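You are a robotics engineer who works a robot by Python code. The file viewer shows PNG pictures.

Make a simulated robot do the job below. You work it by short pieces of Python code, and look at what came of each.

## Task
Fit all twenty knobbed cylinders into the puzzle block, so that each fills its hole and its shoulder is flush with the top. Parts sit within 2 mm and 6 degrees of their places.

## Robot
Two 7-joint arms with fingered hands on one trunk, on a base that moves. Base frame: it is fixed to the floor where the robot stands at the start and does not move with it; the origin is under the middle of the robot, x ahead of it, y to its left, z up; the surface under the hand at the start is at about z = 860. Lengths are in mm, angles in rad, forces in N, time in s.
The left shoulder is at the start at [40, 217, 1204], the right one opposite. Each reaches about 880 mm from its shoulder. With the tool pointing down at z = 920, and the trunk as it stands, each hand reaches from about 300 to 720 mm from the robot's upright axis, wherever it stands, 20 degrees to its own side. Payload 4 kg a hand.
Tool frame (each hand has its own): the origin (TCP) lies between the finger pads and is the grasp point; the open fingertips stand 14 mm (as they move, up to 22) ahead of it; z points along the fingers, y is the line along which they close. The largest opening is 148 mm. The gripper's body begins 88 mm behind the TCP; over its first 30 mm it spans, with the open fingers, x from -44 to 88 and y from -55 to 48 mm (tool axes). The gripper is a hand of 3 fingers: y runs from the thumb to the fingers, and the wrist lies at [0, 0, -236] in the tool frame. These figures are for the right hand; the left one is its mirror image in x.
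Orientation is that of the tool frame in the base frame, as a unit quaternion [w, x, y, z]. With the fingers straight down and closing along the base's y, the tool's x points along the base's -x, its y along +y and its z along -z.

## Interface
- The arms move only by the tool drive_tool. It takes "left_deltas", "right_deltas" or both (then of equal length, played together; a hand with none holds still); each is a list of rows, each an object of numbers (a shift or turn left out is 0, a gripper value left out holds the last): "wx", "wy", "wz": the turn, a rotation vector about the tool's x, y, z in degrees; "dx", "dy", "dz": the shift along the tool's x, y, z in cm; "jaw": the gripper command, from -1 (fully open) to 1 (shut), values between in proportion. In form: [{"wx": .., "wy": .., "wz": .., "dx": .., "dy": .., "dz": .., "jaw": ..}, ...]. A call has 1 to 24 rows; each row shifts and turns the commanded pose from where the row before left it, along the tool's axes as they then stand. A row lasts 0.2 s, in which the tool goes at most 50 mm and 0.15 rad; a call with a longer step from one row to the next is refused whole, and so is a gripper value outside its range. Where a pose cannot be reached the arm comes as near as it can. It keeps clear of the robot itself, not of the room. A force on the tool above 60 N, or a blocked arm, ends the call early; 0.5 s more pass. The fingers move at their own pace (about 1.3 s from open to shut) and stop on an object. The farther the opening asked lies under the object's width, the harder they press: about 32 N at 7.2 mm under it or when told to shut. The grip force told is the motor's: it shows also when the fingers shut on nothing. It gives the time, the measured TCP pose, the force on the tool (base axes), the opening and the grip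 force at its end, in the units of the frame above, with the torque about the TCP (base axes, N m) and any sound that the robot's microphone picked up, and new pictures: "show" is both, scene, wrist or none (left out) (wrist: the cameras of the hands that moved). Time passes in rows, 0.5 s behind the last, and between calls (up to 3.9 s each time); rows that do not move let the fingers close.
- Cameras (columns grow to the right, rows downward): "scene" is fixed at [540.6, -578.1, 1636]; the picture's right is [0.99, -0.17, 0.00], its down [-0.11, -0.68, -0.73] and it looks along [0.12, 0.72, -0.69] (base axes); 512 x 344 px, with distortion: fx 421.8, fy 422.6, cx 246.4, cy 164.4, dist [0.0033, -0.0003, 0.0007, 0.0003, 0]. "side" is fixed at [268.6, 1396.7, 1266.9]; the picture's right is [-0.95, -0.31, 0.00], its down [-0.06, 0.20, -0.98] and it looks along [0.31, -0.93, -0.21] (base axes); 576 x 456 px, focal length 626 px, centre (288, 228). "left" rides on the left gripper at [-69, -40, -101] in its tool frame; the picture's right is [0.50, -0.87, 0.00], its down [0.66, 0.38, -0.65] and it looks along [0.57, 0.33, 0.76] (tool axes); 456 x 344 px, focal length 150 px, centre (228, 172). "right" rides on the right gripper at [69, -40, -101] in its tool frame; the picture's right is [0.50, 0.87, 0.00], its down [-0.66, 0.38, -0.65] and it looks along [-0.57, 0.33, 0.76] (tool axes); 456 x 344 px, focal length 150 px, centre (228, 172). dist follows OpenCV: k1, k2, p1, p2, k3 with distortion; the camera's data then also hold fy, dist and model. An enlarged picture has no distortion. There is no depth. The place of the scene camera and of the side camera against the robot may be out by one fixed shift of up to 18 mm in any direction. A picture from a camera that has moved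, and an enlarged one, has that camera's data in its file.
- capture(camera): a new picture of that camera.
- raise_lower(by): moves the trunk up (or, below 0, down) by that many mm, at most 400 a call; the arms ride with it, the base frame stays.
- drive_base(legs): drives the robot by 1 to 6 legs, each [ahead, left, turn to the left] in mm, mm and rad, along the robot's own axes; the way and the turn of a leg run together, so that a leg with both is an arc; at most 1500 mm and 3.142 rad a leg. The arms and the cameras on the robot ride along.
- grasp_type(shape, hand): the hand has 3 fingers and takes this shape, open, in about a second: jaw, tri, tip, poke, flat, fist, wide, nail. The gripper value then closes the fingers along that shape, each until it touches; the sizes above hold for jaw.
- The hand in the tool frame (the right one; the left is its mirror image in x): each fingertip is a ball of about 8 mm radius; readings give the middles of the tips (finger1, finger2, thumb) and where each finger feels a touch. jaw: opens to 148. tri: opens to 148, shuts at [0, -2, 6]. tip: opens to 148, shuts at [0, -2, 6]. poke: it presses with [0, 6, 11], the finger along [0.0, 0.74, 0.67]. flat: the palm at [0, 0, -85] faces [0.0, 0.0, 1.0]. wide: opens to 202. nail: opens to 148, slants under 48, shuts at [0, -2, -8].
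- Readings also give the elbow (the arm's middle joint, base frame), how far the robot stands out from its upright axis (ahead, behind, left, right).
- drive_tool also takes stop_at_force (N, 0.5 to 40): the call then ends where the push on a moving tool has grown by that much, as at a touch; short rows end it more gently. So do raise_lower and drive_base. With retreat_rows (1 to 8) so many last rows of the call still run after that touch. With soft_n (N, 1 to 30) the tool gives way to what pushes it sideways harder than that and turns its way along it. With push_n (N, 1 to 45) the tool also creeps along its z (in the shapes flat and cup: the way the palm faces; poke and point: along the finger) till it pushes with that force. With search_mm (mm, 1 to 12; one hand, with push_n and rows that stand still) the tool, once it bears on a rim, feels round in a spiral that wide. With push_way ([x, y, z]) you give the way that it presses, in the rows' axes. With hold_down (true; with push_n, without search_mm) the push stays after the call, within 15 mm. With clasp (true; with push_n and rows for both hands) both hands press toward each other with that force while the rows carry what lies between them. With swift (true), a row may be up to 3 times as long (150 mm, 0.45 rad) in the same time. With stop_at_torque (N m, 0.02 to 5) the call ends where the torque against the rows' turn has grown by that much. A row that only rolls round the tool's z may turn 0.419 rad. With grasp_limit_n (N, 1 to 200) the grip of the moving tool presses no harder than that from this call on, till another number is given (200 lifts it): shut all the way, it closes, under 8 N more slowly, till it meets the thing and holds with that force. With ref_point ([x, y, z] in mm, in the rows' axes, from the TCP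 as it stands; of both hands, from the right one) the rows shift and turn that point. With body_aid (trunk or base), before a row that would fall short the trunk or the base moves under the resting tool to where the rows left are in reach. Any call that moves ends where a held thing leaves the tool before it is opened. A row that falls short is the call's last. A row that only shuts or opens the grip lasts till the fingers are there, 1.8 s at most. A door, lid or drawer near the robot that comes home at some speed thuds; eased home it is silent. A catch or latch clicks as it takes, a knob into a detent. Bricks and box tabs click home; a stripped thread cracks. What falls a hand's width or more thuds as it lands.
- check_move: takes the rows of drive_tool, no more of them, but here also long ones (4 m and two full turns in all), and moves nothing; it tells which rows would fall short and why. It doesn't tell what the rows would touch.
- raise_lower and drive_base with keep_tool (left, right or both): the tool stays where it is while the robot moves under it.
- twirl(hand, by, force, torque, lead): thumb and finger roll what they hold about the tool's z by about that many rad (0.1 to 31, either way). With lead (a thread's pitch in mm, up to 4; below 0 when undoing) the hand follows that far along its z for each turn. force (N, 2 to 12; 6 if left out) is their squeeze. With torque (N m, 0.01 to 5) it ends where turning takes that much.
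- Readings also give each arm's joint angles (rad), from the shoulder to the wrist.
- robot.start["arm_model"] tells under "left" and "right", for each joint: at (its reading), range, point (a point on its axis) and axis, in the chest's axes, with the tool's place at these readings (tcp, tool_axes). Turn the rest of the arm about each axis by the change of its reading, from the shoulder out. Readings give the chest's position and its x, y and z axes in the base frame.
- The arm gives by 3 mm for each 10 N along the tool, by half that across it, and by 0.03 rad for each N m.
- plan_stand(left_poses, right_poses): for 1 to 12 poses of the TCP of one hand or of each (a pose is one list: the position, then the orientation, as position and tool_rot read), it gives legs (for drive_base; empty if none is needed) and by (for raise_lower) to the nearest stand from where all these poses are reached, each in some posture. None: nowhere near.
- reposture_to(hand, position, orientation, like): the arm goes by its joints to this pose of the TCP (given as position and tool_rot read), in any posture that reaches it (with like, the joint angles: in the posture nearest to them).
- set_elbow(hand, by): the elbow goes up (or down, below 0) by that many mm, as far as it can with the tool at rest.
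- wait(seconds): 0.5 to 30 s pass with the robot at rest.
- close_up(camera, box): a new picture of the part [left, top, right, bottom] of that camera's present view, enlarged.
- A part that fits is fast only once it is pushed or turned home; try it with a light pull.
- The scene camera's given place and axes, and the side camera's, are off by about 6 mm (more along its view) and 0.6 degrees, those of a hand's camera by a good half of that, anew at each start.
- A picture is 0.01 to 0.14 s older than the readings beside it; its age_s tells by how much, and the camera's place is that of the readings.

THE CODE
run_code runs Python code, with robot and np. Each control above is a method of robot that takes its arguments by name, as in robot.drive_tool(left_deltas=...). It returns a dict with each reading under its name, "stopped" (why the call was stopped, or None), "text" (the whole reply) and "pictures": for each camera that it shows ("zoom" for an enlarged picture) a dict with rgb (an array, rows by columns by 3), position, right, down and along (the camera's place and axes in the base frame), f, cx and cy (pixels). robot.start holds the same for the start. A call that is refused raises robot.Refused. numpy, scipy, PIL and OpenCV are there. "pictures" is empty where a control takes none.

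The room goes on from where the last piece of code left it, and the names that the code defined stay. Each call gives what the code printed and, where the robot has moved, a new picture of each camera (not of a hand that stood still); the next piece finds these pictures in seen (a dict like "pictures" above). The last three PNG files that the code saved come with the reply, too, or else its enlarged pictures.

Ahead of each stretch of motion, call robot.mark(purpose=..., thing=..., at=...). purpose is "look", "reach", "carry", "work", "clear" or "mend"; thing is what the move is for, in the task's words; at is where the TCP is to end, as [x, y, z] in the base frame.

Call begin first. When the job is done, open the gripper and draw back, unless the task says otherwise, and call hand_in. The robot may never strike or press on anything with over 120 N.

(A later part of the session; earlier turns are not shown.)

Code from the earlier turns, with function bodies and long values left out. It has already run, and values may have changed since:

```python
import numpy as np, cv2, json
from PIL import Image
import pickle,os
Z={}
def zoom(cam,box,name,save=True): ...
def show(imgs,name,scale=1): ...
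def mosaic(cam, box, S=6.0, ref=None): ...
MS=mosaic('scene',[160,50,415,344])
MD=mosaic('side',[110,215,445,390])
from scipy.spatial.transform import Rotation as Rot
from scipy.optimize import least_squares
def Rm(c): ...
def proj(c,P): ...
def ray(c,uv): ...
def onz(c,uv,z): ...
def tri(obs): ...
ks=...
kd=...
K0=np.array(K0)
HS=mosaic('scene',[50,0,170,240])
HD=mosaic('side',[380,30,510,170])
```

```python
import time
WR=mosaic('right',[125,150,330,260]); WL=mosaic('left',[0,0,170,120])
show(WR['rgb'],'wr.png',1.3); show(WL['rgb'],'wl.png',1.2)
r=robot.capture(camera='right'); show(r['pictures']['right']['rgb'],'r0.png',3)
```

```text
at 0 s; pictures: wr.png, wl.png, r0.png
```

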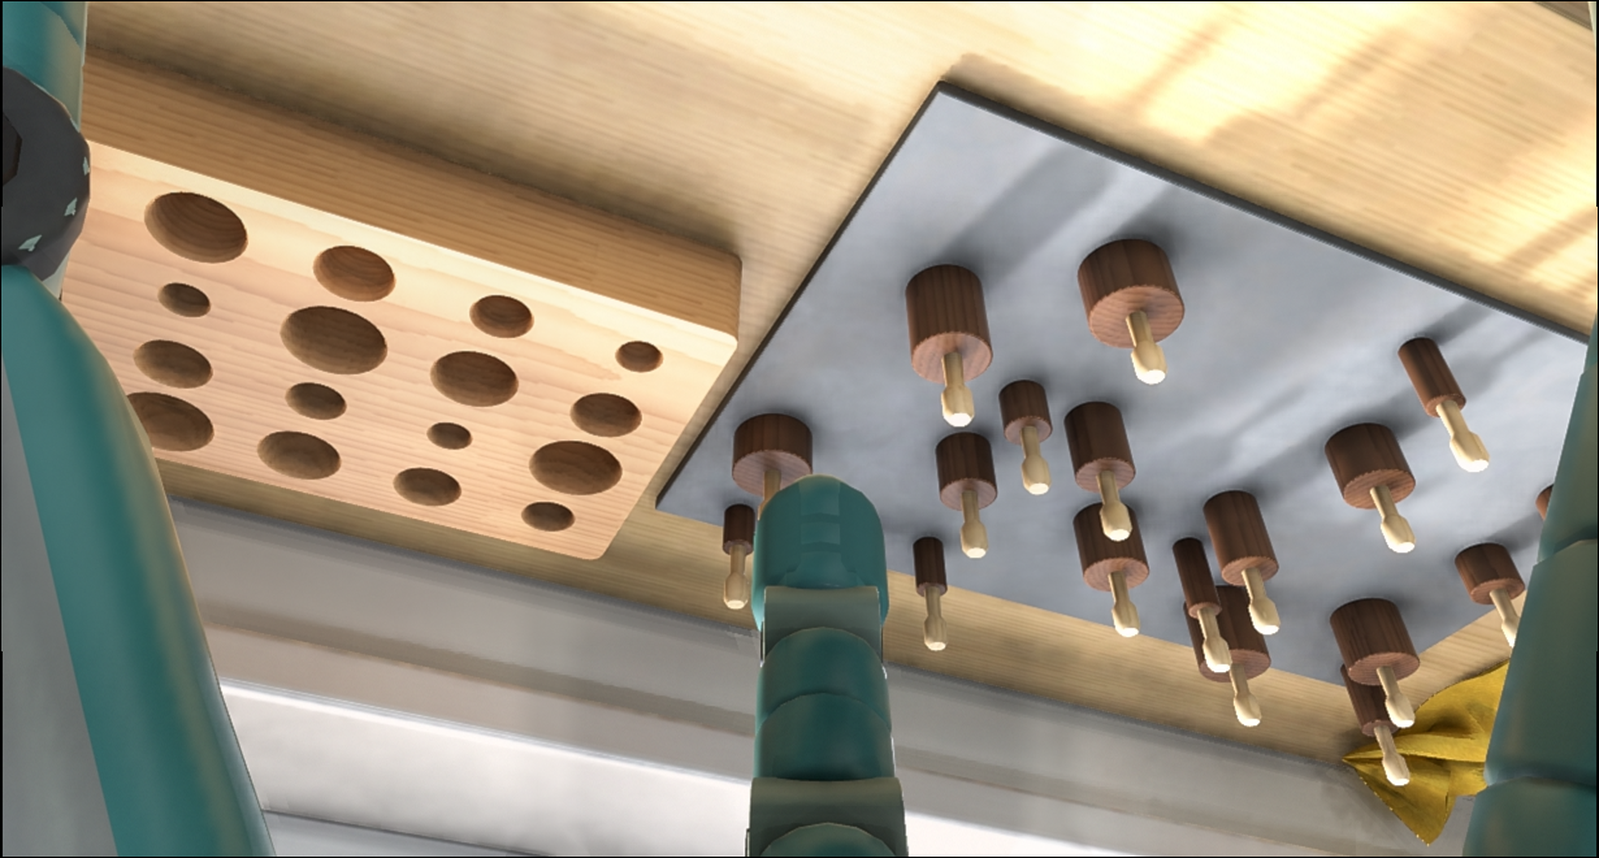

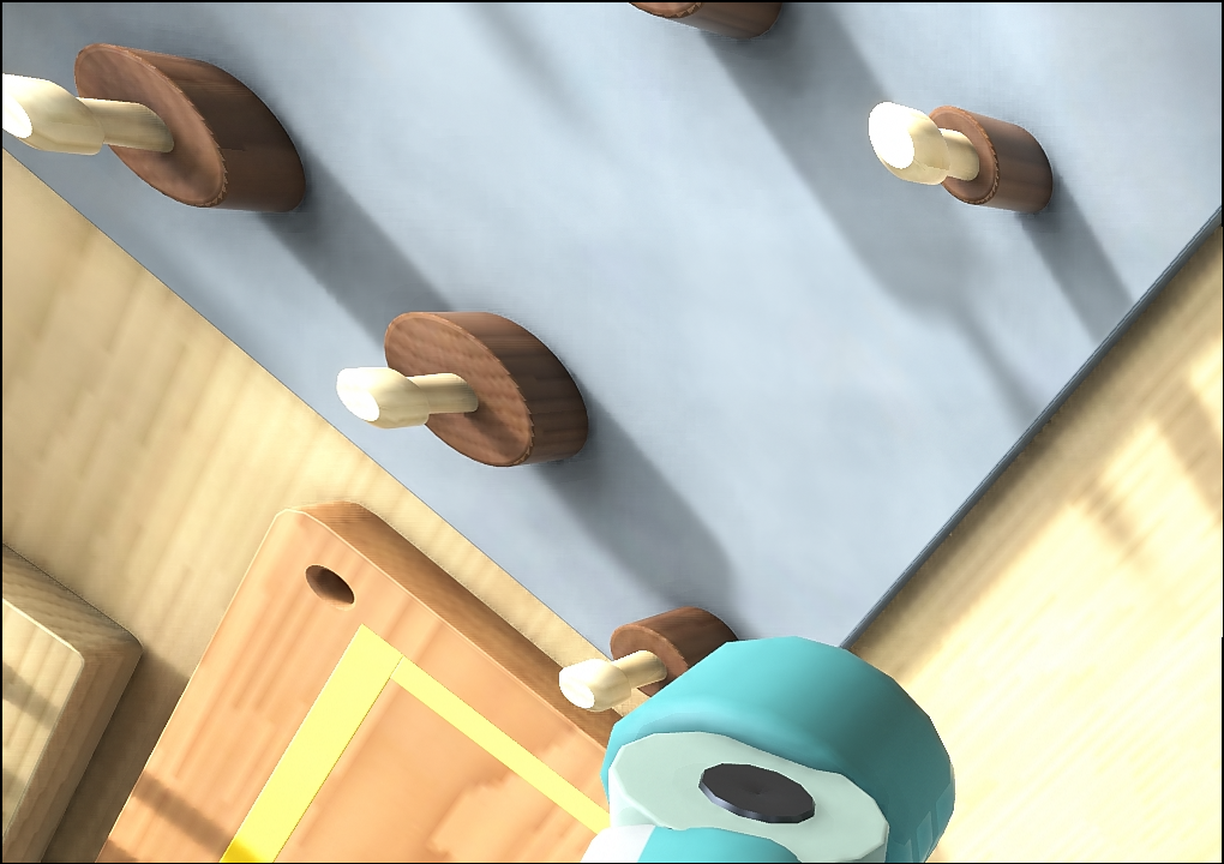

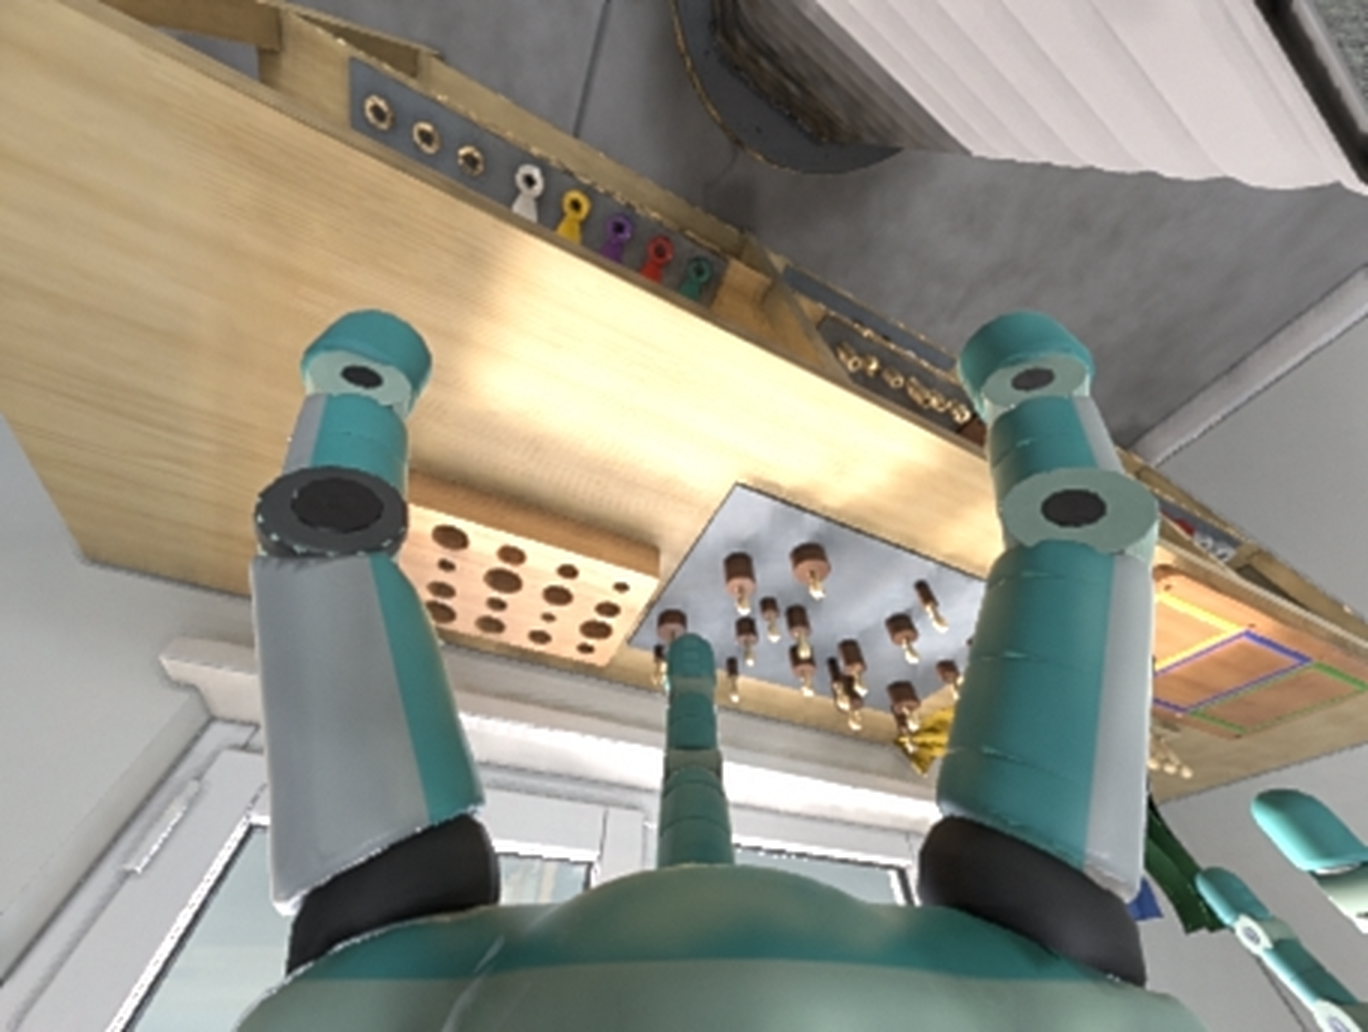

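```python
hs_=np.array([(212,275),(388,239),(564,203),(736,167),(288,472),(473,432),(656,392),(837,353),(374,690),(567,645),(759,601),(947,559),(469,930),(671,880),(872,832),(1070,786),(571,1200),(787,1143),(999,1091),(1205,1037)])/1.5+[520,780]
hd_=np.array([(1170,211),(1058,205),(946,200),(836,193),(1200,176),(1093,171),(984,165),(878,159),(1228,144),(1123,139),(1020,133),(918,128),(1255,114),(1153,109),(1053,104),(954,99),(1281,87),(1182,82),(1084,77),(988,72)],float)
HN=[a+str(b) for a in 'ABCDE' for b in range(1,5)]
kr={19:(959,418),20:(1151,376),13:(1037,488),12:(1118,534),14:(975,553),11:(1128,632),15:(936,646),17:(736,604),7:(1219,667),8:(1268,629),6:(1249,721),9:(1402,547),10:(1475,465),4:(1403,722),5:(1399,781)}
hr=[(638,356),(605,414),(575,467),(548,516),(501,316),(474,378),(449,435),(427,486),(354,273),(333,339),(315,400),(299,455),(196,227),(184,299),(173,363)]
kl={10:(891,137),2:(359,401),1:(577,691)}
def qR(q): return Rot.from_quat([q[1],q[2],q[3],q[0]]).as_matrix()
def tips(r,h): return np.array(r[h+'_position'])+np.array(r[h+'_fingertips'])@qR(r[h+'_tool_rot']).T
TL=tips(robot.start,'left'); TR=tips(robot.start,'right')
print(TL,TR)
print(proj(HD,TL),proj(HD,TR),proj(HS,TL),proj(HS,TR))
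def adj(c,p):
    d=dict(c); d['position']=np.array(c['position'])+p[:3]
    R=Rm(c)@Rot.from_rotvec(p[3:6]).as_matrix().T
    d['right'],d['down'],d['along']=R; return d
# tip centres in pictures
tipD=[(TL[0],(116,658)),(TL[1],(649,668)),(TL[2],(412,638)),(TR[1],(207,731)),(TR[0],(612,741)),(TR[2],(432,711))]
tipS=[(TL[0],(496,246)),(TL[2],(250,446)),(TR[1],(545,968)),(TR[2],(222,1357))]
def res(x,verbose=False):
    cs,cd,cr,cl=x[0:6],x[6:12],x[12:18],x[18:24]
    K=x[24:84].reshape(20,3); Hh=np.c_[x[84:124].reshape(20,2),np.full(20,x[124])]
    S,D,R_,L=adj(MS,cs),adj(MD,cd),adj(WR,cr),adj(WL,cl)
    out={}
    out['ks']=(proj(S,K)-ks).ravel(); out['kd']=(proj(D,K)-kd).ravel()
    out['hs']=(proj(S,Hh)-hs_).ravel(); out['hd']=(proj(D,Hh)-hd_).ravel()
    out['kr']=np.concatenate([proj(R_,K[i-1])-np.array(u)/1.3 for i,u in kr.items()])
    out['hr']=(proj(R_,Hh[:15])-np.array(hr)/1.3).ravel()
    out['kl']=np.concatenate([proj(L,K[i-1])-np.array(u)/1.2 for i,u in kl.items()])
    out['tD']=np.concatenate([proj(adj(HD,cd),P)-u for P,u in tipD])/4
    out['tS']=np.concatenate([proj(adj(HS,cs),P)-u for P,u in tipS])/5
    out['pr']=np.concatenate([cs[:3]/12,cs[3:]/0.01,cd[:3]/12,cd[3:]/0.01,cr[:3]/2.5,cr[3:]/0.005,cl[:3]/2.5,cl[3:]/0.005])
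    if verbose:
        for k,v in out.items(): print(k,np.sqrt((v**2).mean()).round(2),np.abs(v).max().round(2))
        print(out['tD']*4,out['tS']*5)
    return np.concatenate(list(out.values()))
H0=onz(MS,hs_,900)
x0=np.r_[np.zeros(24),K0.ravel(),H0[:,:2].ravel(),900]
sol=least_squares(res,x0,x_scale='jac',loss='soft_l1',f_scale=1.5); res(sol.x,True)
np.set_printoptions(suppress=True,precision=3,linewidth=160)
print(sol.x[:24].reshape(4,6)); K1=sol.x[24:84].reshape(20,3); print(K1.round(1)); H1=sol.x[84:124].reshape(20,2); print(H1.round(1),sol.x[124])
X1=sol.x.copy()
```

```text
[[ 433.5         313.47727609 1190.83804545]
 [ 291.9         314.5744673  1190.13365107]
 [ 362.8         190.77745769 1191.12884508]] [[ 305.58914241  -25.3        1143.94241086]
 [ 447.38805881  -25.9        1143.25881194]
 [ 376.68900021 -147.9        1143.800211  ]]
[[ 85.39897104 662.40906365]
 [603.00385133 676.73580536]
 [375.24429589 639.85770646]] [[580.70014558 737.82164112]
 [184.58663444 728.76843823]
 [404.30407623 706.59325403]] [[486.07913392 262.26987988]
 [ 87.75564649 293.94734559]
 [256.83929346 453.72342253]] [[  15.00492492 1026.79915903]
 [ 532.74137577  971.94707469]
 [ 234.15063581 1334.34129039]]
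ks 0.27 0.58
kd 0.21 0.59
hs 0.25 0.63
hd 0.43 1.13
kr 0.35 0.63
hr 0.27 0.59
kl 0.31 0.49
tD 0.6 1.19
tS 0.92 1.63
pr 1.0 2.79
[ 4.76300282  0.56007354 -2.09984672  4.3331285  -1.91211913  0.08643895
  2.98215107  0.76122306 -1.12767611 -0.44466241 -2.76886287 -0.24402461] [-4.50077957 -0.64939752  3.46918351 -4.29994211 -8.14299085  7.14392052
  0.21585152 -1.19661515]
[[  2.824  21.559 -22.776   0.004   0.011   0.005]
 [ 14.125  -9.605  -8.257  -0.006  -0.001  -0.003]
 [ -1.537  -2.1    -2.978  -0.      0.003   0.001]
 [ -6.983   0.948  -2.277  -0.001   0.004  -0.001]]
[[509.4 558.8 935.5]
 [578.7 539.2 929.6]
 [645.4 548.1 929.4]
 [727.9 540.2 940.9]
 [776.8 588.7 947. ]
 [762.2 450.4 946.8]
 [722.7 390.4 946.8]
 [679.6 383.  946.8]
 [603.  401.6 935.3]
 [535.4 367.6 941.3]
 [725.5 331.2 940.9]
 [656.6 266.7 940.9]
 [658.5 222.9 929.3]
 [710.7 223.6 935.2]
 [797.  259.3 934.9]
 [804.6 218.3 940.5]
 [822.2 149.3 928.9]
 [752.  132.4 928.5]
 [615.8 146.  946.9]
 [564.7 209.1 935.3]]
[[ 684.2   27.6]
 [ 728.6   31.5]
 [ 773.7   35.5]
 [ 818.7   39.6]
 [ 689.4  -33.4]
 [ 733.9  -29.4]
 [ 779.1  -25.3]
 [ 824.2  -21.5]
 [ 694.9  -94.5]
 [ 739.5  -90.5]
 [ 784.5  -86.4]
 [ 829.4  -82.6]
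 [ 700.2 -155.4]
 [ 744.9 -151.1]
 [ 789.9 -147.2]
 [ 834.9 -143.6]
 [ 704.9 -216.3]
 [ 750.1 -212. ]
 [ 795.3 -208.4]
 [ 840.2 -204.1]] 913.3347448264134
at 0 s; pictures: none, as the robot has not moved
```

```python
from scipy.ndimage import map_coordinates, gaussian_filter
cS,cD=X1[0:6].copy(),X1[6:12].copy()
S=adj(MS,cS); D=adj(MD,cD)
def samp(img,uv):
    # uv in continuous coords (pixel centre = +0.5)
    uv=np.asarray(uv); sh=uv.shape[:-1]
    co=[uv[...,1].ravel()-0.5,uv[...,0].ravel()-0.5]
    if img.ndim==2: return map_coordinates(img,co,order=1,mode='nearest').reshape(sh)
    return np.stack([map_coordinates(img[...,k],co,order=1,mode='nearest').reshape(sh) for k in range(img.shape[2])],-1)
def circ(c,r,n=72,a=None):
    a=np.linspace(0,2*np.pi,n,endpoint=False) if a is None else a
    return np.c_[c[0]+r*np.cos(a),c[1]+r*np.sin(a),np.full(len(a),c[2])]
gS=gaussian_filter(MS['rgb'].astype(np.float32),(0.8,0.8,0))
ZT=X1[124]
HR=[];HC=[];RIM=[]
for j in range(20):
    c=np.r_[H1[j],ZT]
    a=np.linspace(0,2*np.pi,90,endpoint=False); rr=np.arange(5,24,0.05)
    P=np.stack([c[0]+np.outer(np.cos(a),rr),c[1]+np.outer(np.sin(a),rr),np.full((90,len(rr)),ZT)],-1)
    I=samp(gS.mean(2),proj(S,P)); g=np.gradient(I,axis=1)
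    r0=rr[np.argmax(np.median(g,0))]
    w=np.abs(rr-r0)<1.0
    re=rr[w][np.argmax(g[:,w],1)]
    f=least_squares(lambda p:p[0]+p[1]*np.cos(a)+p[2]*np.sin(a)-re,[r0,0,0],loss='soft_l1',f_scale=0.1)
    HR.append(f.x[0]); HC.append(c[:2]+f.x[1:]); print(HN[j],(2*f.x[0]).round(2),HC[-1].round(2),np.std(f.fun).round(2))
HC=np.array(HC);HR=np.array(HR)
# cylinders: width from silhouettes in the side view and scene view
im=MD['rgb'].copy()
for i in range(20):
    for z in np.arange(860,950,10):
        u=proj(D,[K1[i,0],K1[i,1],z]); 
        if i in(0,1,2,3,4,9,18): cv2.line(im,(int(u[0]-8),int(u[1])),(int(u[0]+8),int(u[1])),(0,255,0),1)
show(im[450:1000,100:1400],'t.png',1.3)
```

```text
A1 20.31 [683.75  27.55] 0.48
A2 32.49 [728.67  31.58] 0.29
A3 44.19 [773.69  35.44] 0.22
A4 26.48 [818.77  39.41] 0.17
B1 26.15 [689.18 -33.48] 0.44
B2 38.3 [733.98 -29.4 ] 0.26
B3 20.64 [779.05 -25.46] 0.18
B4 32.48 [824.18 -21.45] 0.26
C1 32.04 [694.61 -94.29] 0.49
C2 44.01 [739.49 -90.22] 0.3
C3 26.38 [784.49 -86.27] 0.21
C4 38.24 [829.58 -82.36] 0.2
D1 37.82 [ 700.07 -155.29] 0.44
D2 20.61 [ 744.82 -151.07] 0.19
D3 32.36 [ 789.91 -147.12] 0.24
D4 44.23 [ 834.99 -143.22] 0.27
E1 43.96 [ 705.22 -215.9 ] 0.25
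E2 26.33 [ 750.27 -211.89] 0.25
E3 38.19 [ 795.31 -207.98] 0.25
E4 20.58 [ 840.39 -204.06] 0.23
at 0 s; pictures: t.png
```

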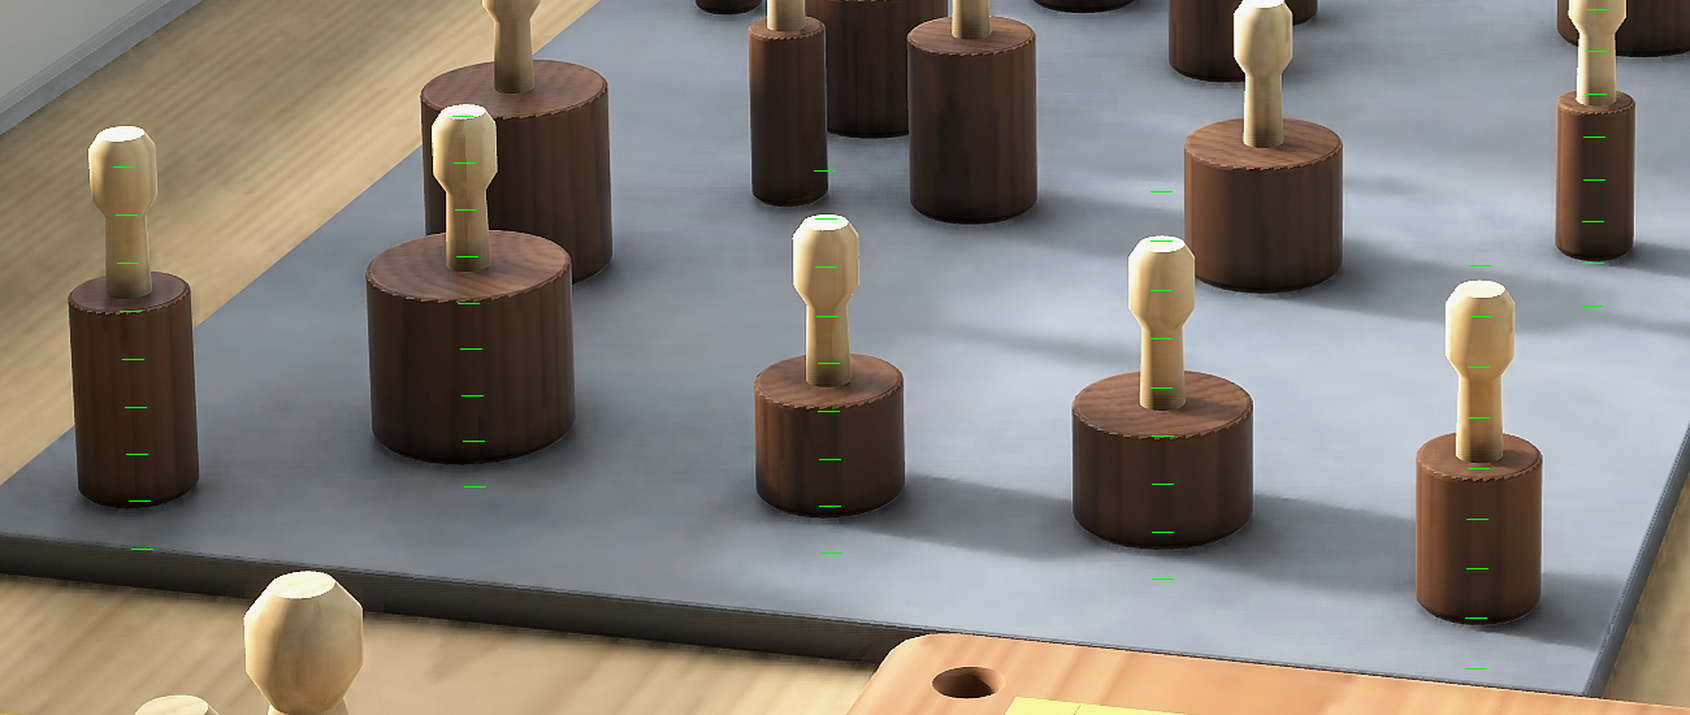

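```python
gD=gaussian_filter(MD['rgb'].astype(np.float32),(0.8,0.8,0))
CY=[]
for i in range(20):
    out=[]
    for cam,g in((S,gS),(D,gD)):
        v=K1[i]-cam['position']; n=np.array([v[1],-v[0],0]); n/=np.linalg.norm(n)
        zs=np.linspace(877,K1[i,2]-36,15); s=np.arange(-25,25.01,0.05)
        P=np.array([K1[i,0],K1[i,1],0])+s[None,:,None]*n+zs[:,None,None]*np.array([0,0,1.])
        I=samp(g,proj(cam,P)); b=I[...,2]
        gr=np.median(np.gradient(b,axis=1),0)
        best=max(((gr[500+k+o]-gr[500-k+o],k,o) for k in range(150,460) for o in range(-12,13)))
        out+= [best[1]*0.1,best[2]*0.05]
    CY.append(out); print(i+1,np.round(out,2),round(K1[i,2]-905,1))
# unwrap hole walls
tiles=[]
for j in range(20):
    c=HC[j]; r=HR[j]-0.7
    v=c-S['position'][:2]; a0=np.arctan2(v[1],v[0])
    a=a0+np.linspace(1.2,-1.2,200); d=np.arange(0,50,0.125)
    P=np.stack([np.broadcast_to(c[0]+r*np.cos(a),(400,200)),np.broadcast_to(c[1]+r*np.sin(a),(400,200)),np.broadcast_to((ZT-d)[:,None],(400,200))],-1)
    uv=proj(S,P); I=samp(MS['rgb'].astype(np.float32),uv)
    q=onz(S,uv,ZT); m=np.hypot(q[...,0]-c[0],q[...,1]-c[1])<HR[j]-0.3
    lo,hi=np.percentile(I[m][:,:].mean(1)[-int(m.sum()*0.6):],[1,97])
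    I=np.clip((I-lo*0.5)/(hi*1.25-lo*0.5)*255,0,255); I[~m]=255
    I=I.astype(np.uint8).copy()
    for dd in(24,30,36,42):
        cv2.line(I,(0,dd*8),(25,dd*8),(0,160,0),1); cv2.line(I,(175,dd*8),(199,dd*8),(0,160,0),1); cv2.putText(I,str(dd),(0,dd*8-2),0,0.4,(0,0,255))
    cv2.putText(I,HN[j]+' %.0f'%(2*HR[j]),(60,20),0,0.6,(0,0,255),2)
    tiles.append(I)
order=np.argsort(np.round(HR/3-0.4),kind='stable')
T=[tiles[k] for k in order]
show(np.vstack([np.hstack(T[0:8]),np.hstack(T[8:16]),np.hstack(T[16:20]+[np.zeros_like(T[0])]*4)]),'walls.png')
```

```text
1 [23.4 -0.6 23.3  0.3] 30.5
2 [34.6 -0.5 35.2  0.1] 24.6
3 [29.1 -0.2 29.3  0.1] 24.4
4 [40.5  -0.25 41.1   0.15] 35.9
5 [23.3   0.05 23.5  -0.05] 42.0
6 [41.    0.15 41.2   0.05] 41.8
7 [17.1  -0.25 17.1   0.1 ] 41.8
8 [29.7   0.15 29.    0.4 ] 41.8
9 [35.2  -0.45 35.3   0.35] 30.3
10 [17.3  -0.6  17.5   0.25] 36.3
11 [35.2  -0.25 16.1   0.  ] 35.9
12 [29.2   0.   28.8  -0.05] 35.9
13 [23.4   0.1  23.4  -0.05] 24.3
14 [29.6  -0.35 29.6   0.45] 30.2
15 [17.4   0.1  16.6  -0.15] 29.9
16 [23.3 -0.2 38.4  0.6] 35.5
17 [17.5   0.   34.7  -0.45] 23.9
18 [41.1   0.35 40.    0.55] 23.5
19 [34.9 -0.3 34.6  0.6] 41.9
20 [41.2 -0.6 41.1  0.6] 30.3
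at 0 s; pictures: walls.png
```

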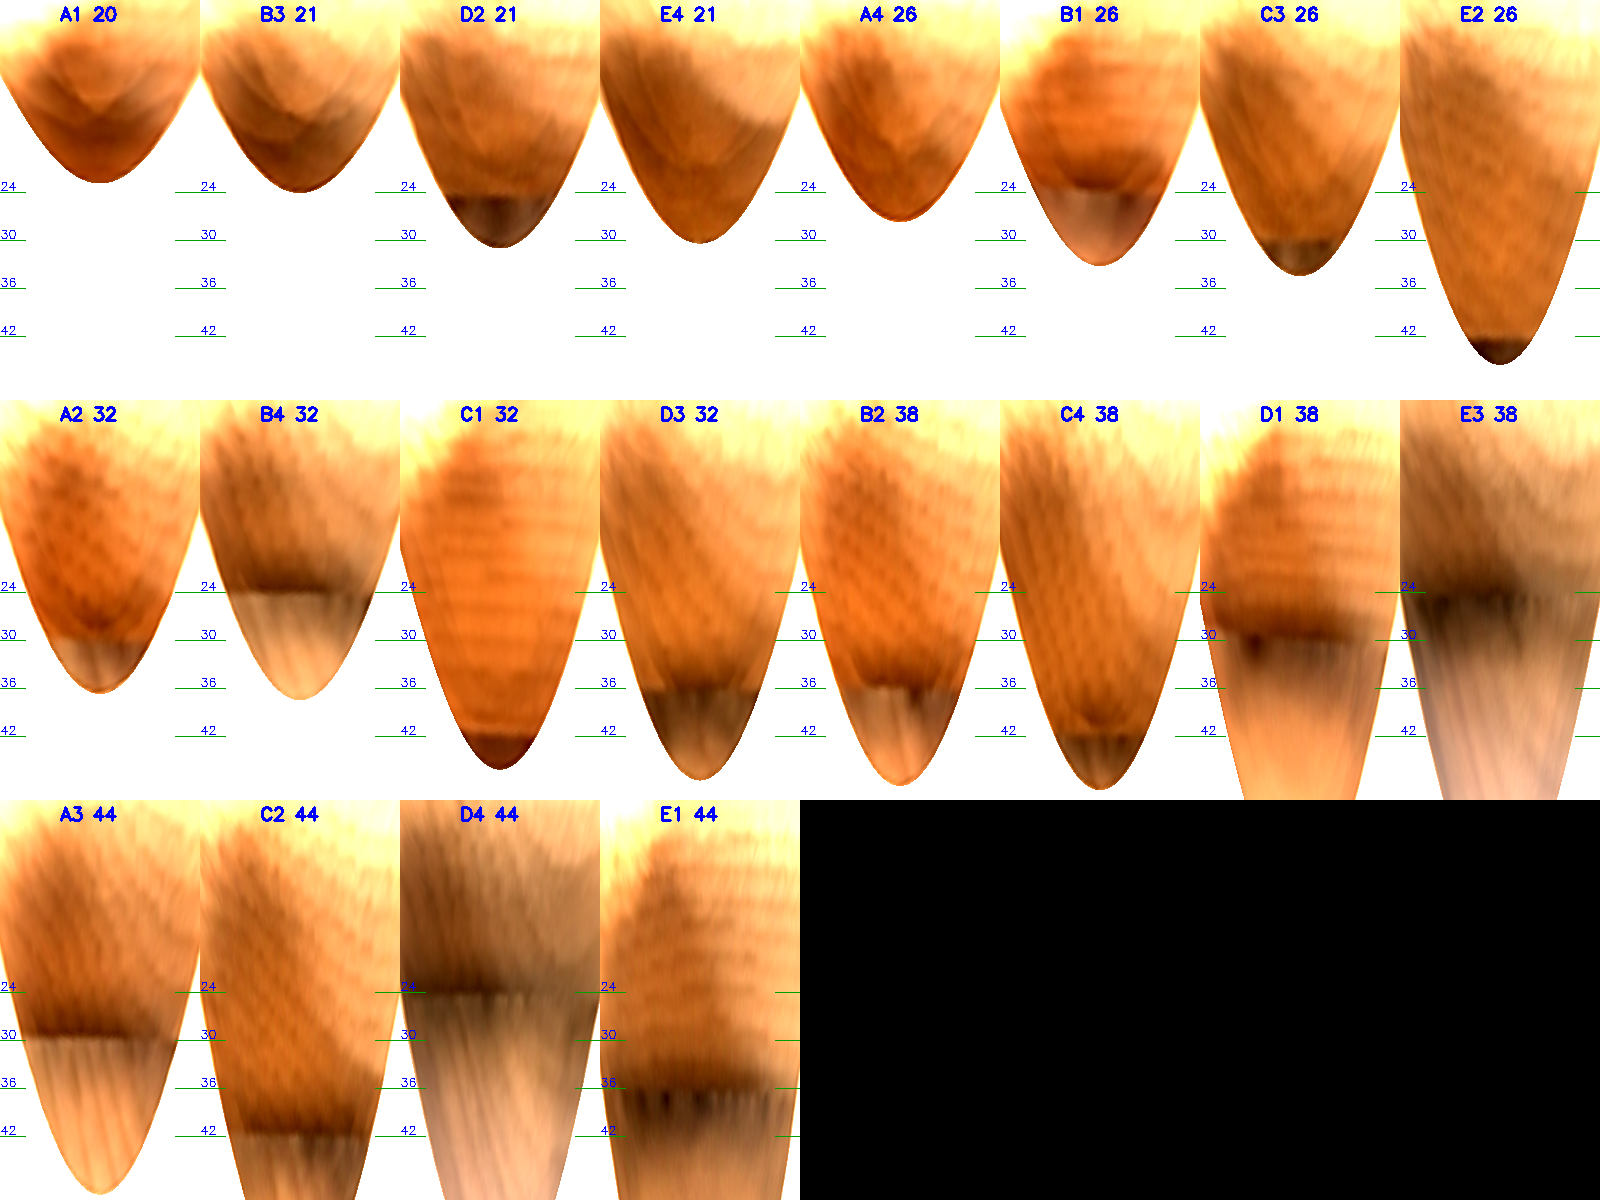

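```python
s0=robot.start['pictures']
S0=adj(s0['scene'],cS); D0=adj(s0['side'],cD); R0=adj(s0['right'],X1[12:18]); L0=adj(s0['left'],X1[18:24])
show(s0['scene']['rgb'],'a.png',3); show(s0['side']['rgb'],'b.png',2.5)
print('table front',onz(S0,[[130,120],[148,340]],866), onz(D0,[[432,227],[421,450]],866))
print('table back',onz(D0,[[258,220],[112,316]],866))
```

```text
table front [[ 359.614  478.769  866.   ]
 [ 415.186 -193.427  866.   ]] [[ 449.548 -577.846  866.   ]
 [ 339.365  722.75   866.   ]]
table back [[1007.067 -514.661  866.   ]
 [ 931.49   443.55   866.   ]]
at 0 s; pictures: a.png, b.png
```

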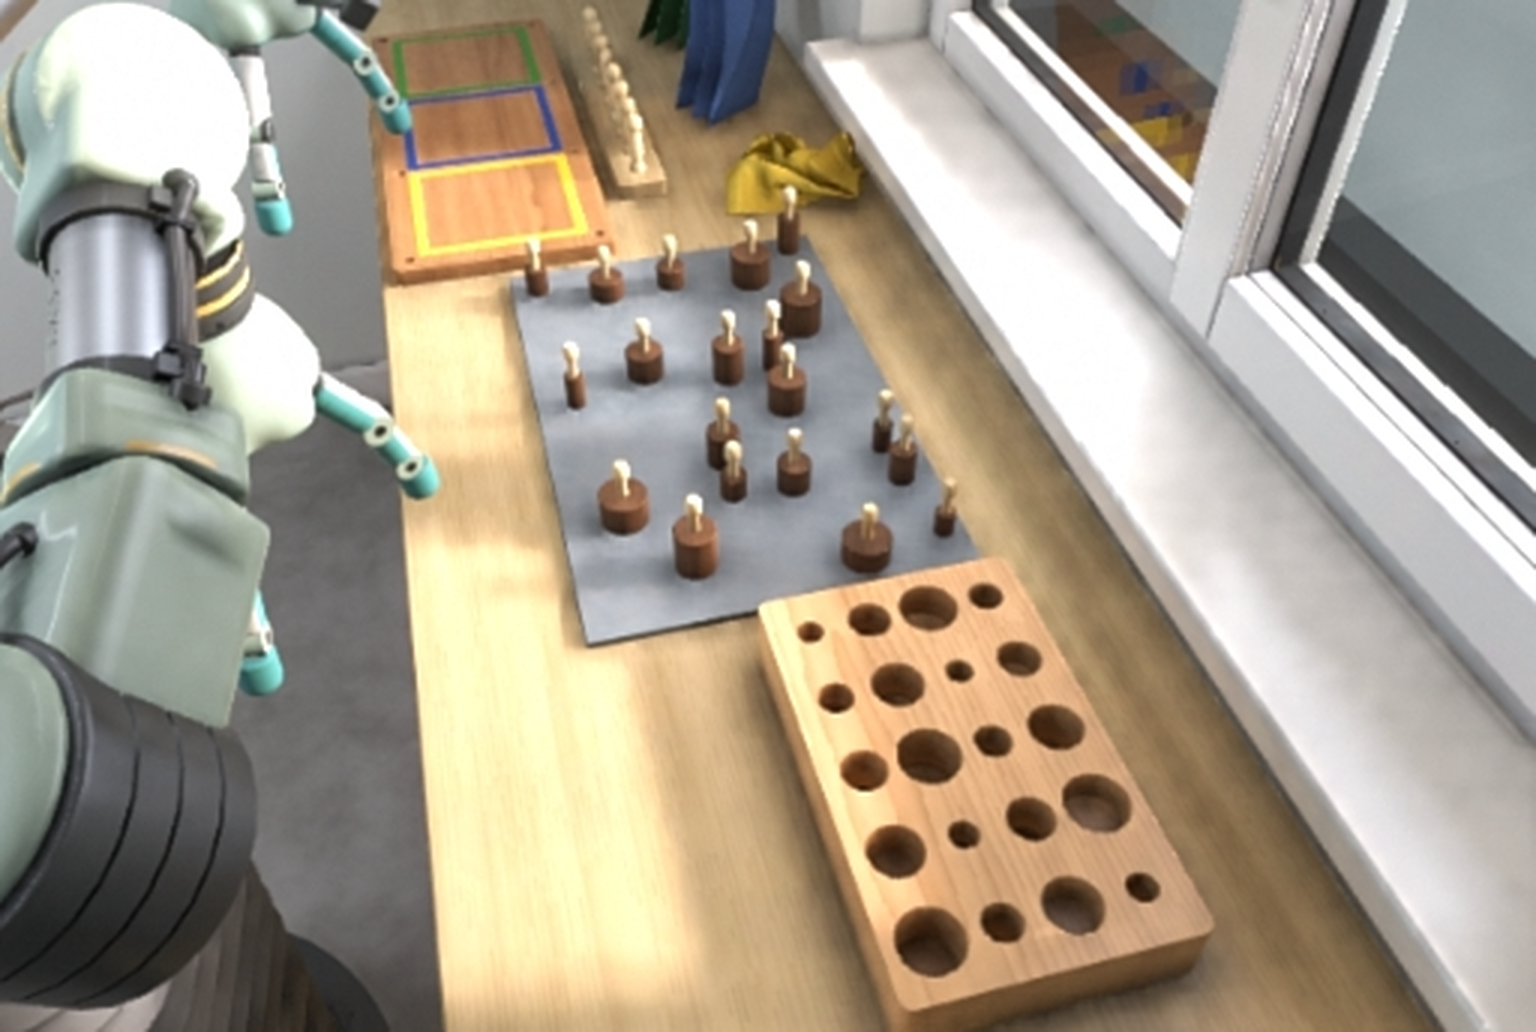

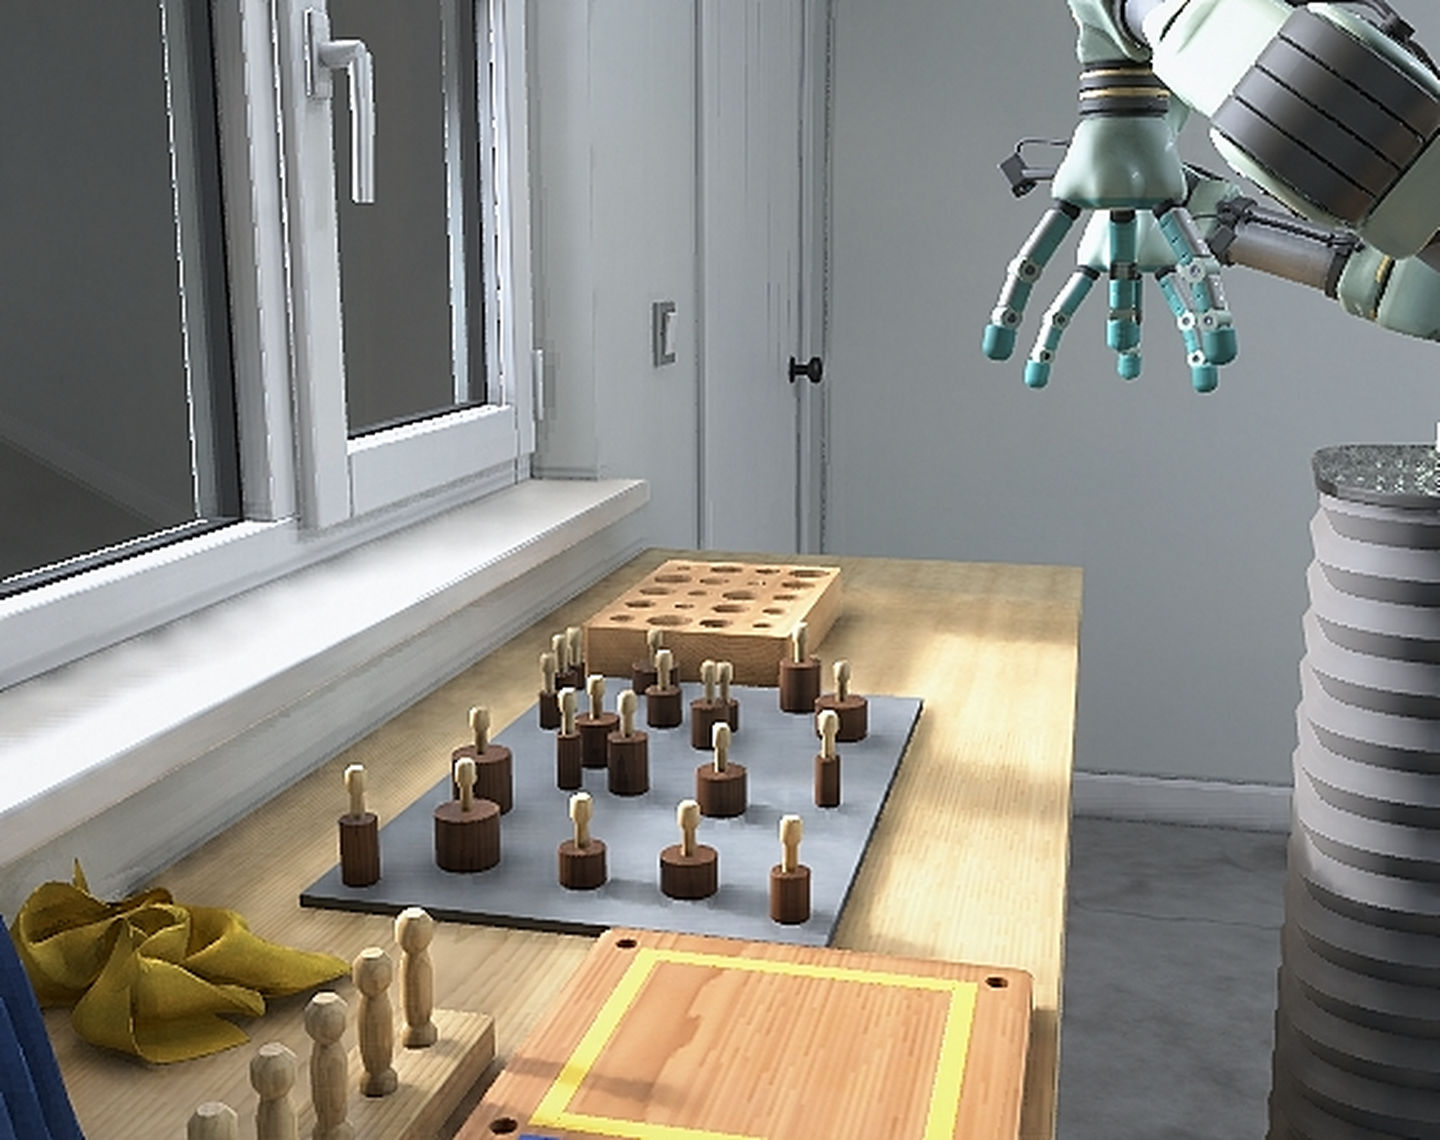

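```python
A=mosaic('right',[0,0,456,170],S=3.5); show(A['rgb'],'a.png')
B=mosaic('left',[120,0,456,300],S=4); show(B['rgb'],'b.png')
def pose_down(p,yaw):
    R=Rot.from_euler('z',yaw).as_matrix()@np.diag([-1.,1,-1]); q=Rot.from_matrix(R).as_quat()
    return [float(v) for v in p]+[float(q[3]),float(q[0]),float(q[1]),float(q[2])]
pts=[(840,-204,945),(777,589,945),(509,559,945),(705,-216,945),(822,149,920),(565,209,920)]
for h in('left','right'):
    try:
        r=robot.plan_stand(**{h+'_poses':[pose_down(p,0) for p in pts]}); print(h,r['text'])
    except Exception as e: print(h,e)
```

```text
left legs: None
by: None
right legs: None
by: None
at 0 s; pictures: scene, side, a.png, b.png
```

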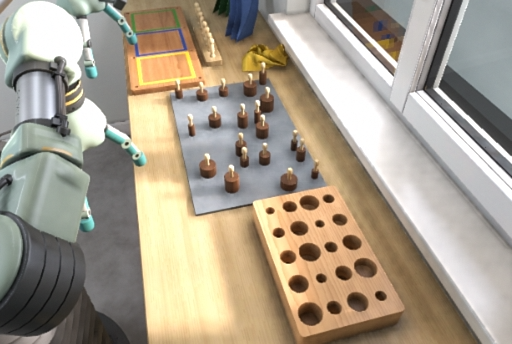

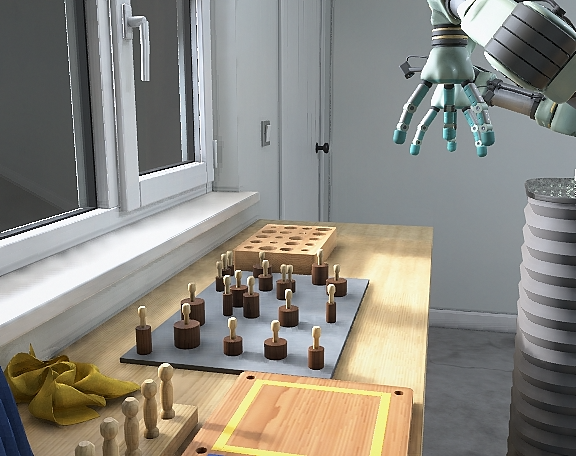

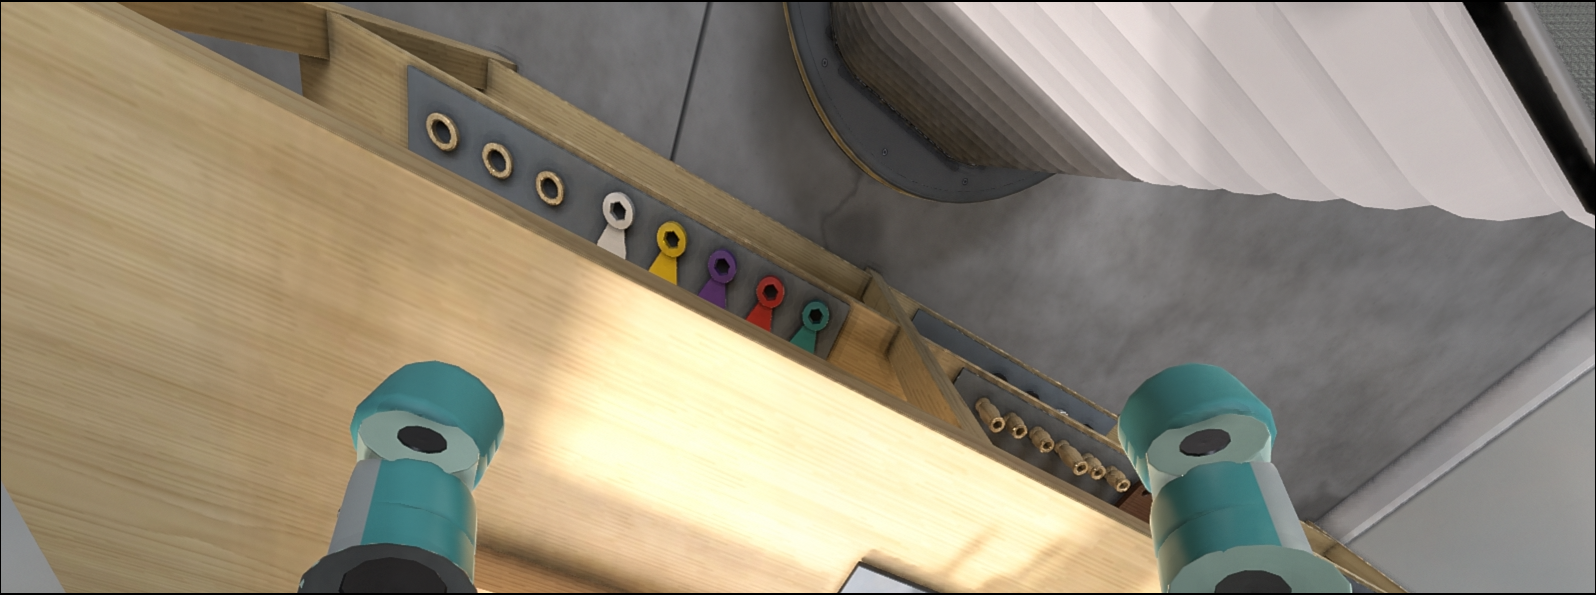

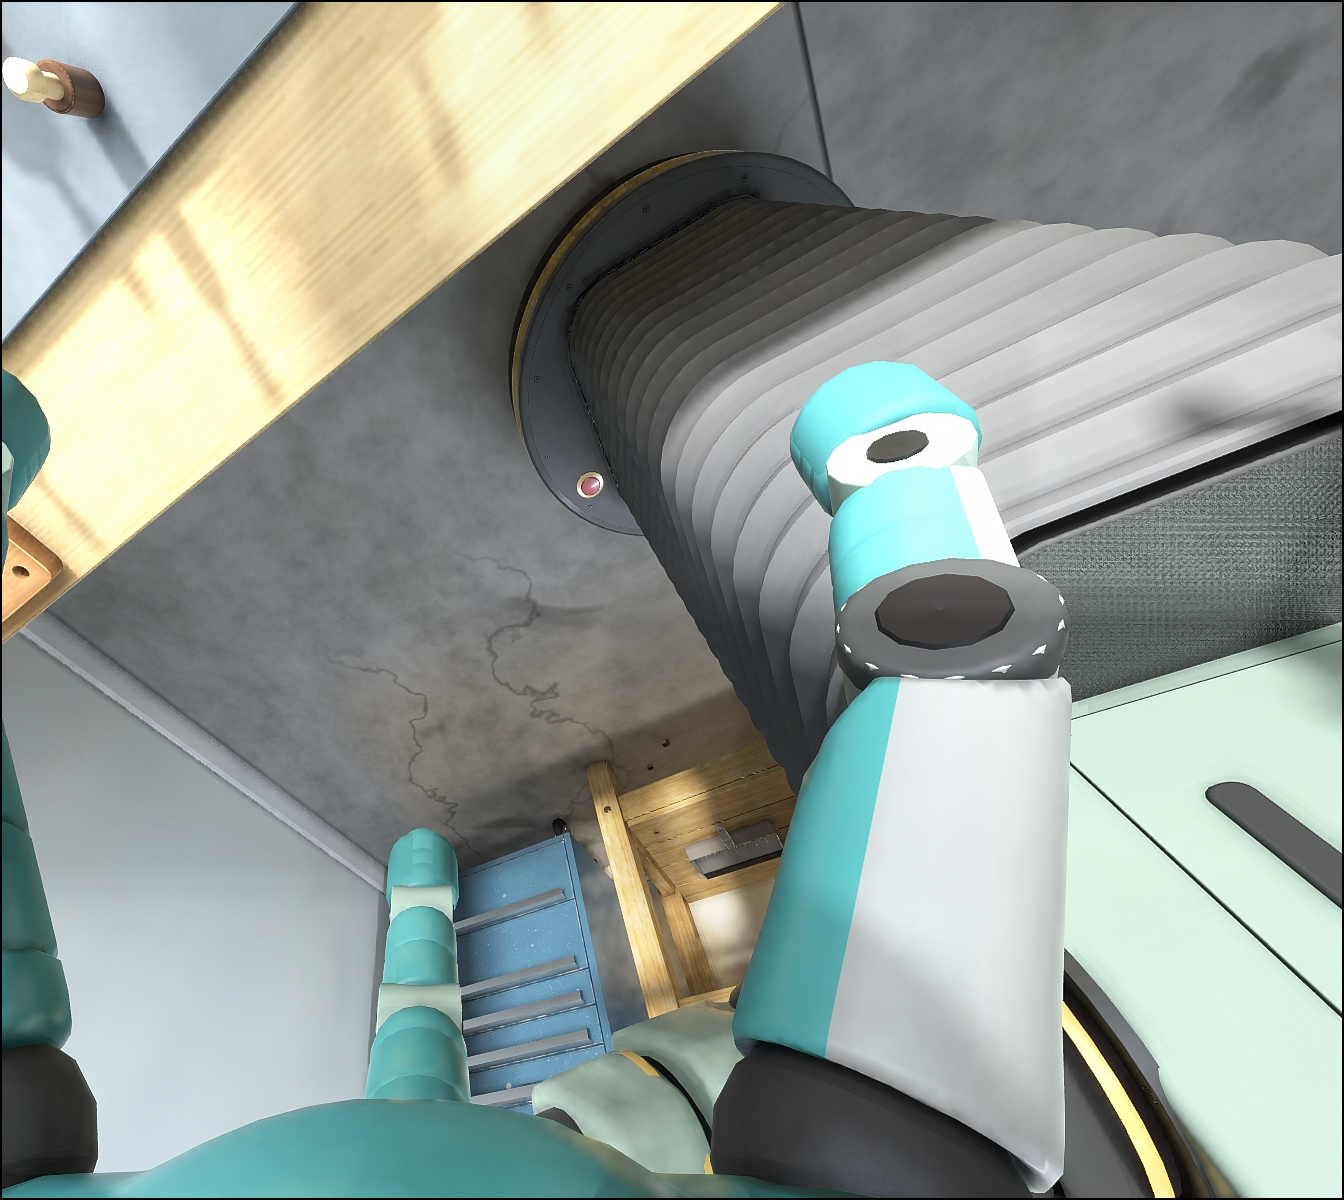

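```python
Aa=adj(A,X1[12:18]); Ba=adj(B,X1[18:24])
for z in (0,60,120): print('shelf bottom edge z',z,onz(Aa,[[515,66],[872,268],[1115,415]],z).round(0).tolist())
for z in (100,200,300): 
    P=onz(Aa,[[785,10],[815,110],[870,177],[950,202]],z); Q=onz(Ba,[[720,151],[600,195],[515,330],[515,420]],z)
    print('base',z,np.hypot(P[:,0],P[:,1]).round(0),np.hypot(Q[:,0],Q[:,1]).round(0))
for z in (300,400,450,500,550): print('mid shelf',z,onz(Aa,[[335,10],[880,318],[930,338],[1125,428]],z).round(0).tolist())
print('table edge',onz(Aa,[[95,2],[1145,521]],866).round(0), onz(Ba,[[780,2],[60,590]],866).round(0))
# sill
for z in (950,970,990,1010):
    print(z,onz(S0,np.array([[808,45],[1470,1020]])/3,z).round(0).tolist(),onz(D0,np.array([[645,483],[0,795]])/2.5,z).round(0).tolist())
for pts in ([(840,-204,945)],[(840,-204,945),(535,368,930)],[(777,589,945),(750,-212,945)]):
  for h in('left','right'):
    for yaw in (0,-1.5,1.5):
        r=robot.plan_stand(**{h+'_poses':[pose_down(p,yaw) for p in pts]}); print(pts,h,yaw,r['text'].replace('\n',' '))
```

```text
shelf bottom edge z 0 [[448.0, -569.0, 0.0], [385.0, 114.0, 0.0], [340.0, 795.0, 0.0]]
shelf bottom edge z 60 [[441.0, -547.0, 60.0], [381.0, 103.0, 60.0], [338.0, 751.0, 60.0]]
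shelf bottom edge z 120 [[434.0, -525.0, 120.0], [378.0, 93.0, 120.0], [336.0, 708.0, 120.0]]
base 100 [269. 270. 273. 279.] [270. 266. 269. 276.]
base 200 [271. 275. 275. 272.] [269. 282. 284. 278.]
base 300 [273. 280. 279. 268.] [272. 298. 300. 284.]
mid shelf 300 [[473.0, -656.0, 300.0], [417.0, 112.0, 300.0], [400.0, 202.0, 300.0], [339.0, 615.0, 300.0]]
mid shelf 400 [[456.0, -598.0, 400.0], [405.0, 89.0, 400.0], [390.0, 169.0, 400.0], [336.0, 539.0, 400.0]]
mid shelf 450 [[447.0, -569.0, 450.0], [400.0, 78.0, 450.0], [385.0, 153.0, 450.0], [334.0, 501.0, 450.0]]
mid shelf 500 [[439.0, -540.0, 500.0], [394.0, 66.0, 500.0], [380.0, 137.0, 500.0], [332.0, 463.0, 500.0]]
mid shelf 550 [[430.0, -511.0, 550.0], [388.0, 54.0, 550.0], [375.0, 121.0, 550.0], [331.0, 424.0, 550.0]]
table edge [[ 430. -429.  866.]
 [ 366.  268.  866.]] [[393.  59. 866.]
 [350. 631. 866.]]
950 [[866.0, 923.0, 950.0], [964.0, -325.0, 950.0]] [[1019.0, -549.0, 950.0], [940.0, 703.0, 950.0]]
970 [[856.0, 878.0, 970.0], [952.0, -332.0, 970.0]] [[971.0, -423.0, 970.0], [898.0, 747.0, 970.0]]
990 [[846.0, 833.0, 990.0], [939.0, -339.0, 990.0]] [[924.0, -298.0, 990.0], [855.0, 792.0, 990.0]]
1010 [[837.0, 789.0, 1010.0], [926.0, -346.0, 1010.0]] [[876.0, -172.0, 1010.0], [813.0, 836.0, 1010.0]]
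[(840, -204, 945)] left 0 legs: [[75.0, -225.0, 0.0], [0.0, 0.0, -1.047]] by: 0.0
[(840, -204, 945)] left -1.5 legs: [[75.0, -225.0, 0.0], [0.0, 0.0, -1.047]] by: 0.0
[(840, -204, 945)] left 1.5 legs: [[75.0, -225.0, 0.0], [0.0, 0.0, -1.047]] by: 0.0
[(840, -204, 945)] right 0 legs: [[75.0, -75.0, 0.0], [0.0, 0.0, 1.047]] by: 0.0
[(840, -204, 945)] right -1.5 legs: [[75.0, -75.0, 0.0], [0.0, 0.0, 1.047]] by: 0.0
[(840, -204, 945)] right 1.5 legs: [[75.0, -75.0, 0.0], [0.0, 0.0, 1.047]] by: 0.0
[(840, -204, 945), (535, 368, 930)] left 0 legs: [[75.0, -150.0, 0.0], [0.0, 0.0, -1.047]] by: 0.0
[(840, -204, 945), (535, 368, 930)] left -1.5 legs: [[75.0, -150.0, 0.0], [0.0, 0.0, -1.047]] by: 0.0
[(840, -204, 945), (535, 368, 930)] left 1.5 legs: [[75.0, -150.0, 0.0], [0.0, 0.0, -1.047]] by: 0.0
[(840, -204, 945), (535, 368, 930)] right 0 legs: [[75.0, 0.0, 0.0], [0.0, 0.0, 1.047]] by: 0.0
[(840, -204, 945), (535, 368, 930)] right -1.5 legs: [[75.0, 0.0, 0.0], [0.0, 0.0, 1.047]] by: 0.0
[(840, -204, 945), (535, 368, 930)] right 1.5 legs: [[75.0, 0.0, 0.0], [0.0, 0.0, 1.047]] by: 0.0
[(777, 589, 945), (750, -212, 945)] left 0 legs: None by: None
[(777, 589, 945), (750, -212, 945)] left -1.5 legs: None by: None
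[(777, 589, 945), (750, -212, 945)] left 1.5 legs: None by: None
[(777, 589, 945), (750, -212, 945)] right 0 legs: None by: None
[(777, 589, 945), (750, -212, 945)] right -1.5 legs: None by: None
[(777, 589, 945), (750, -212, 945)] right 1.5 legs: None by: None
at 0 s; pictures: scene, side
```

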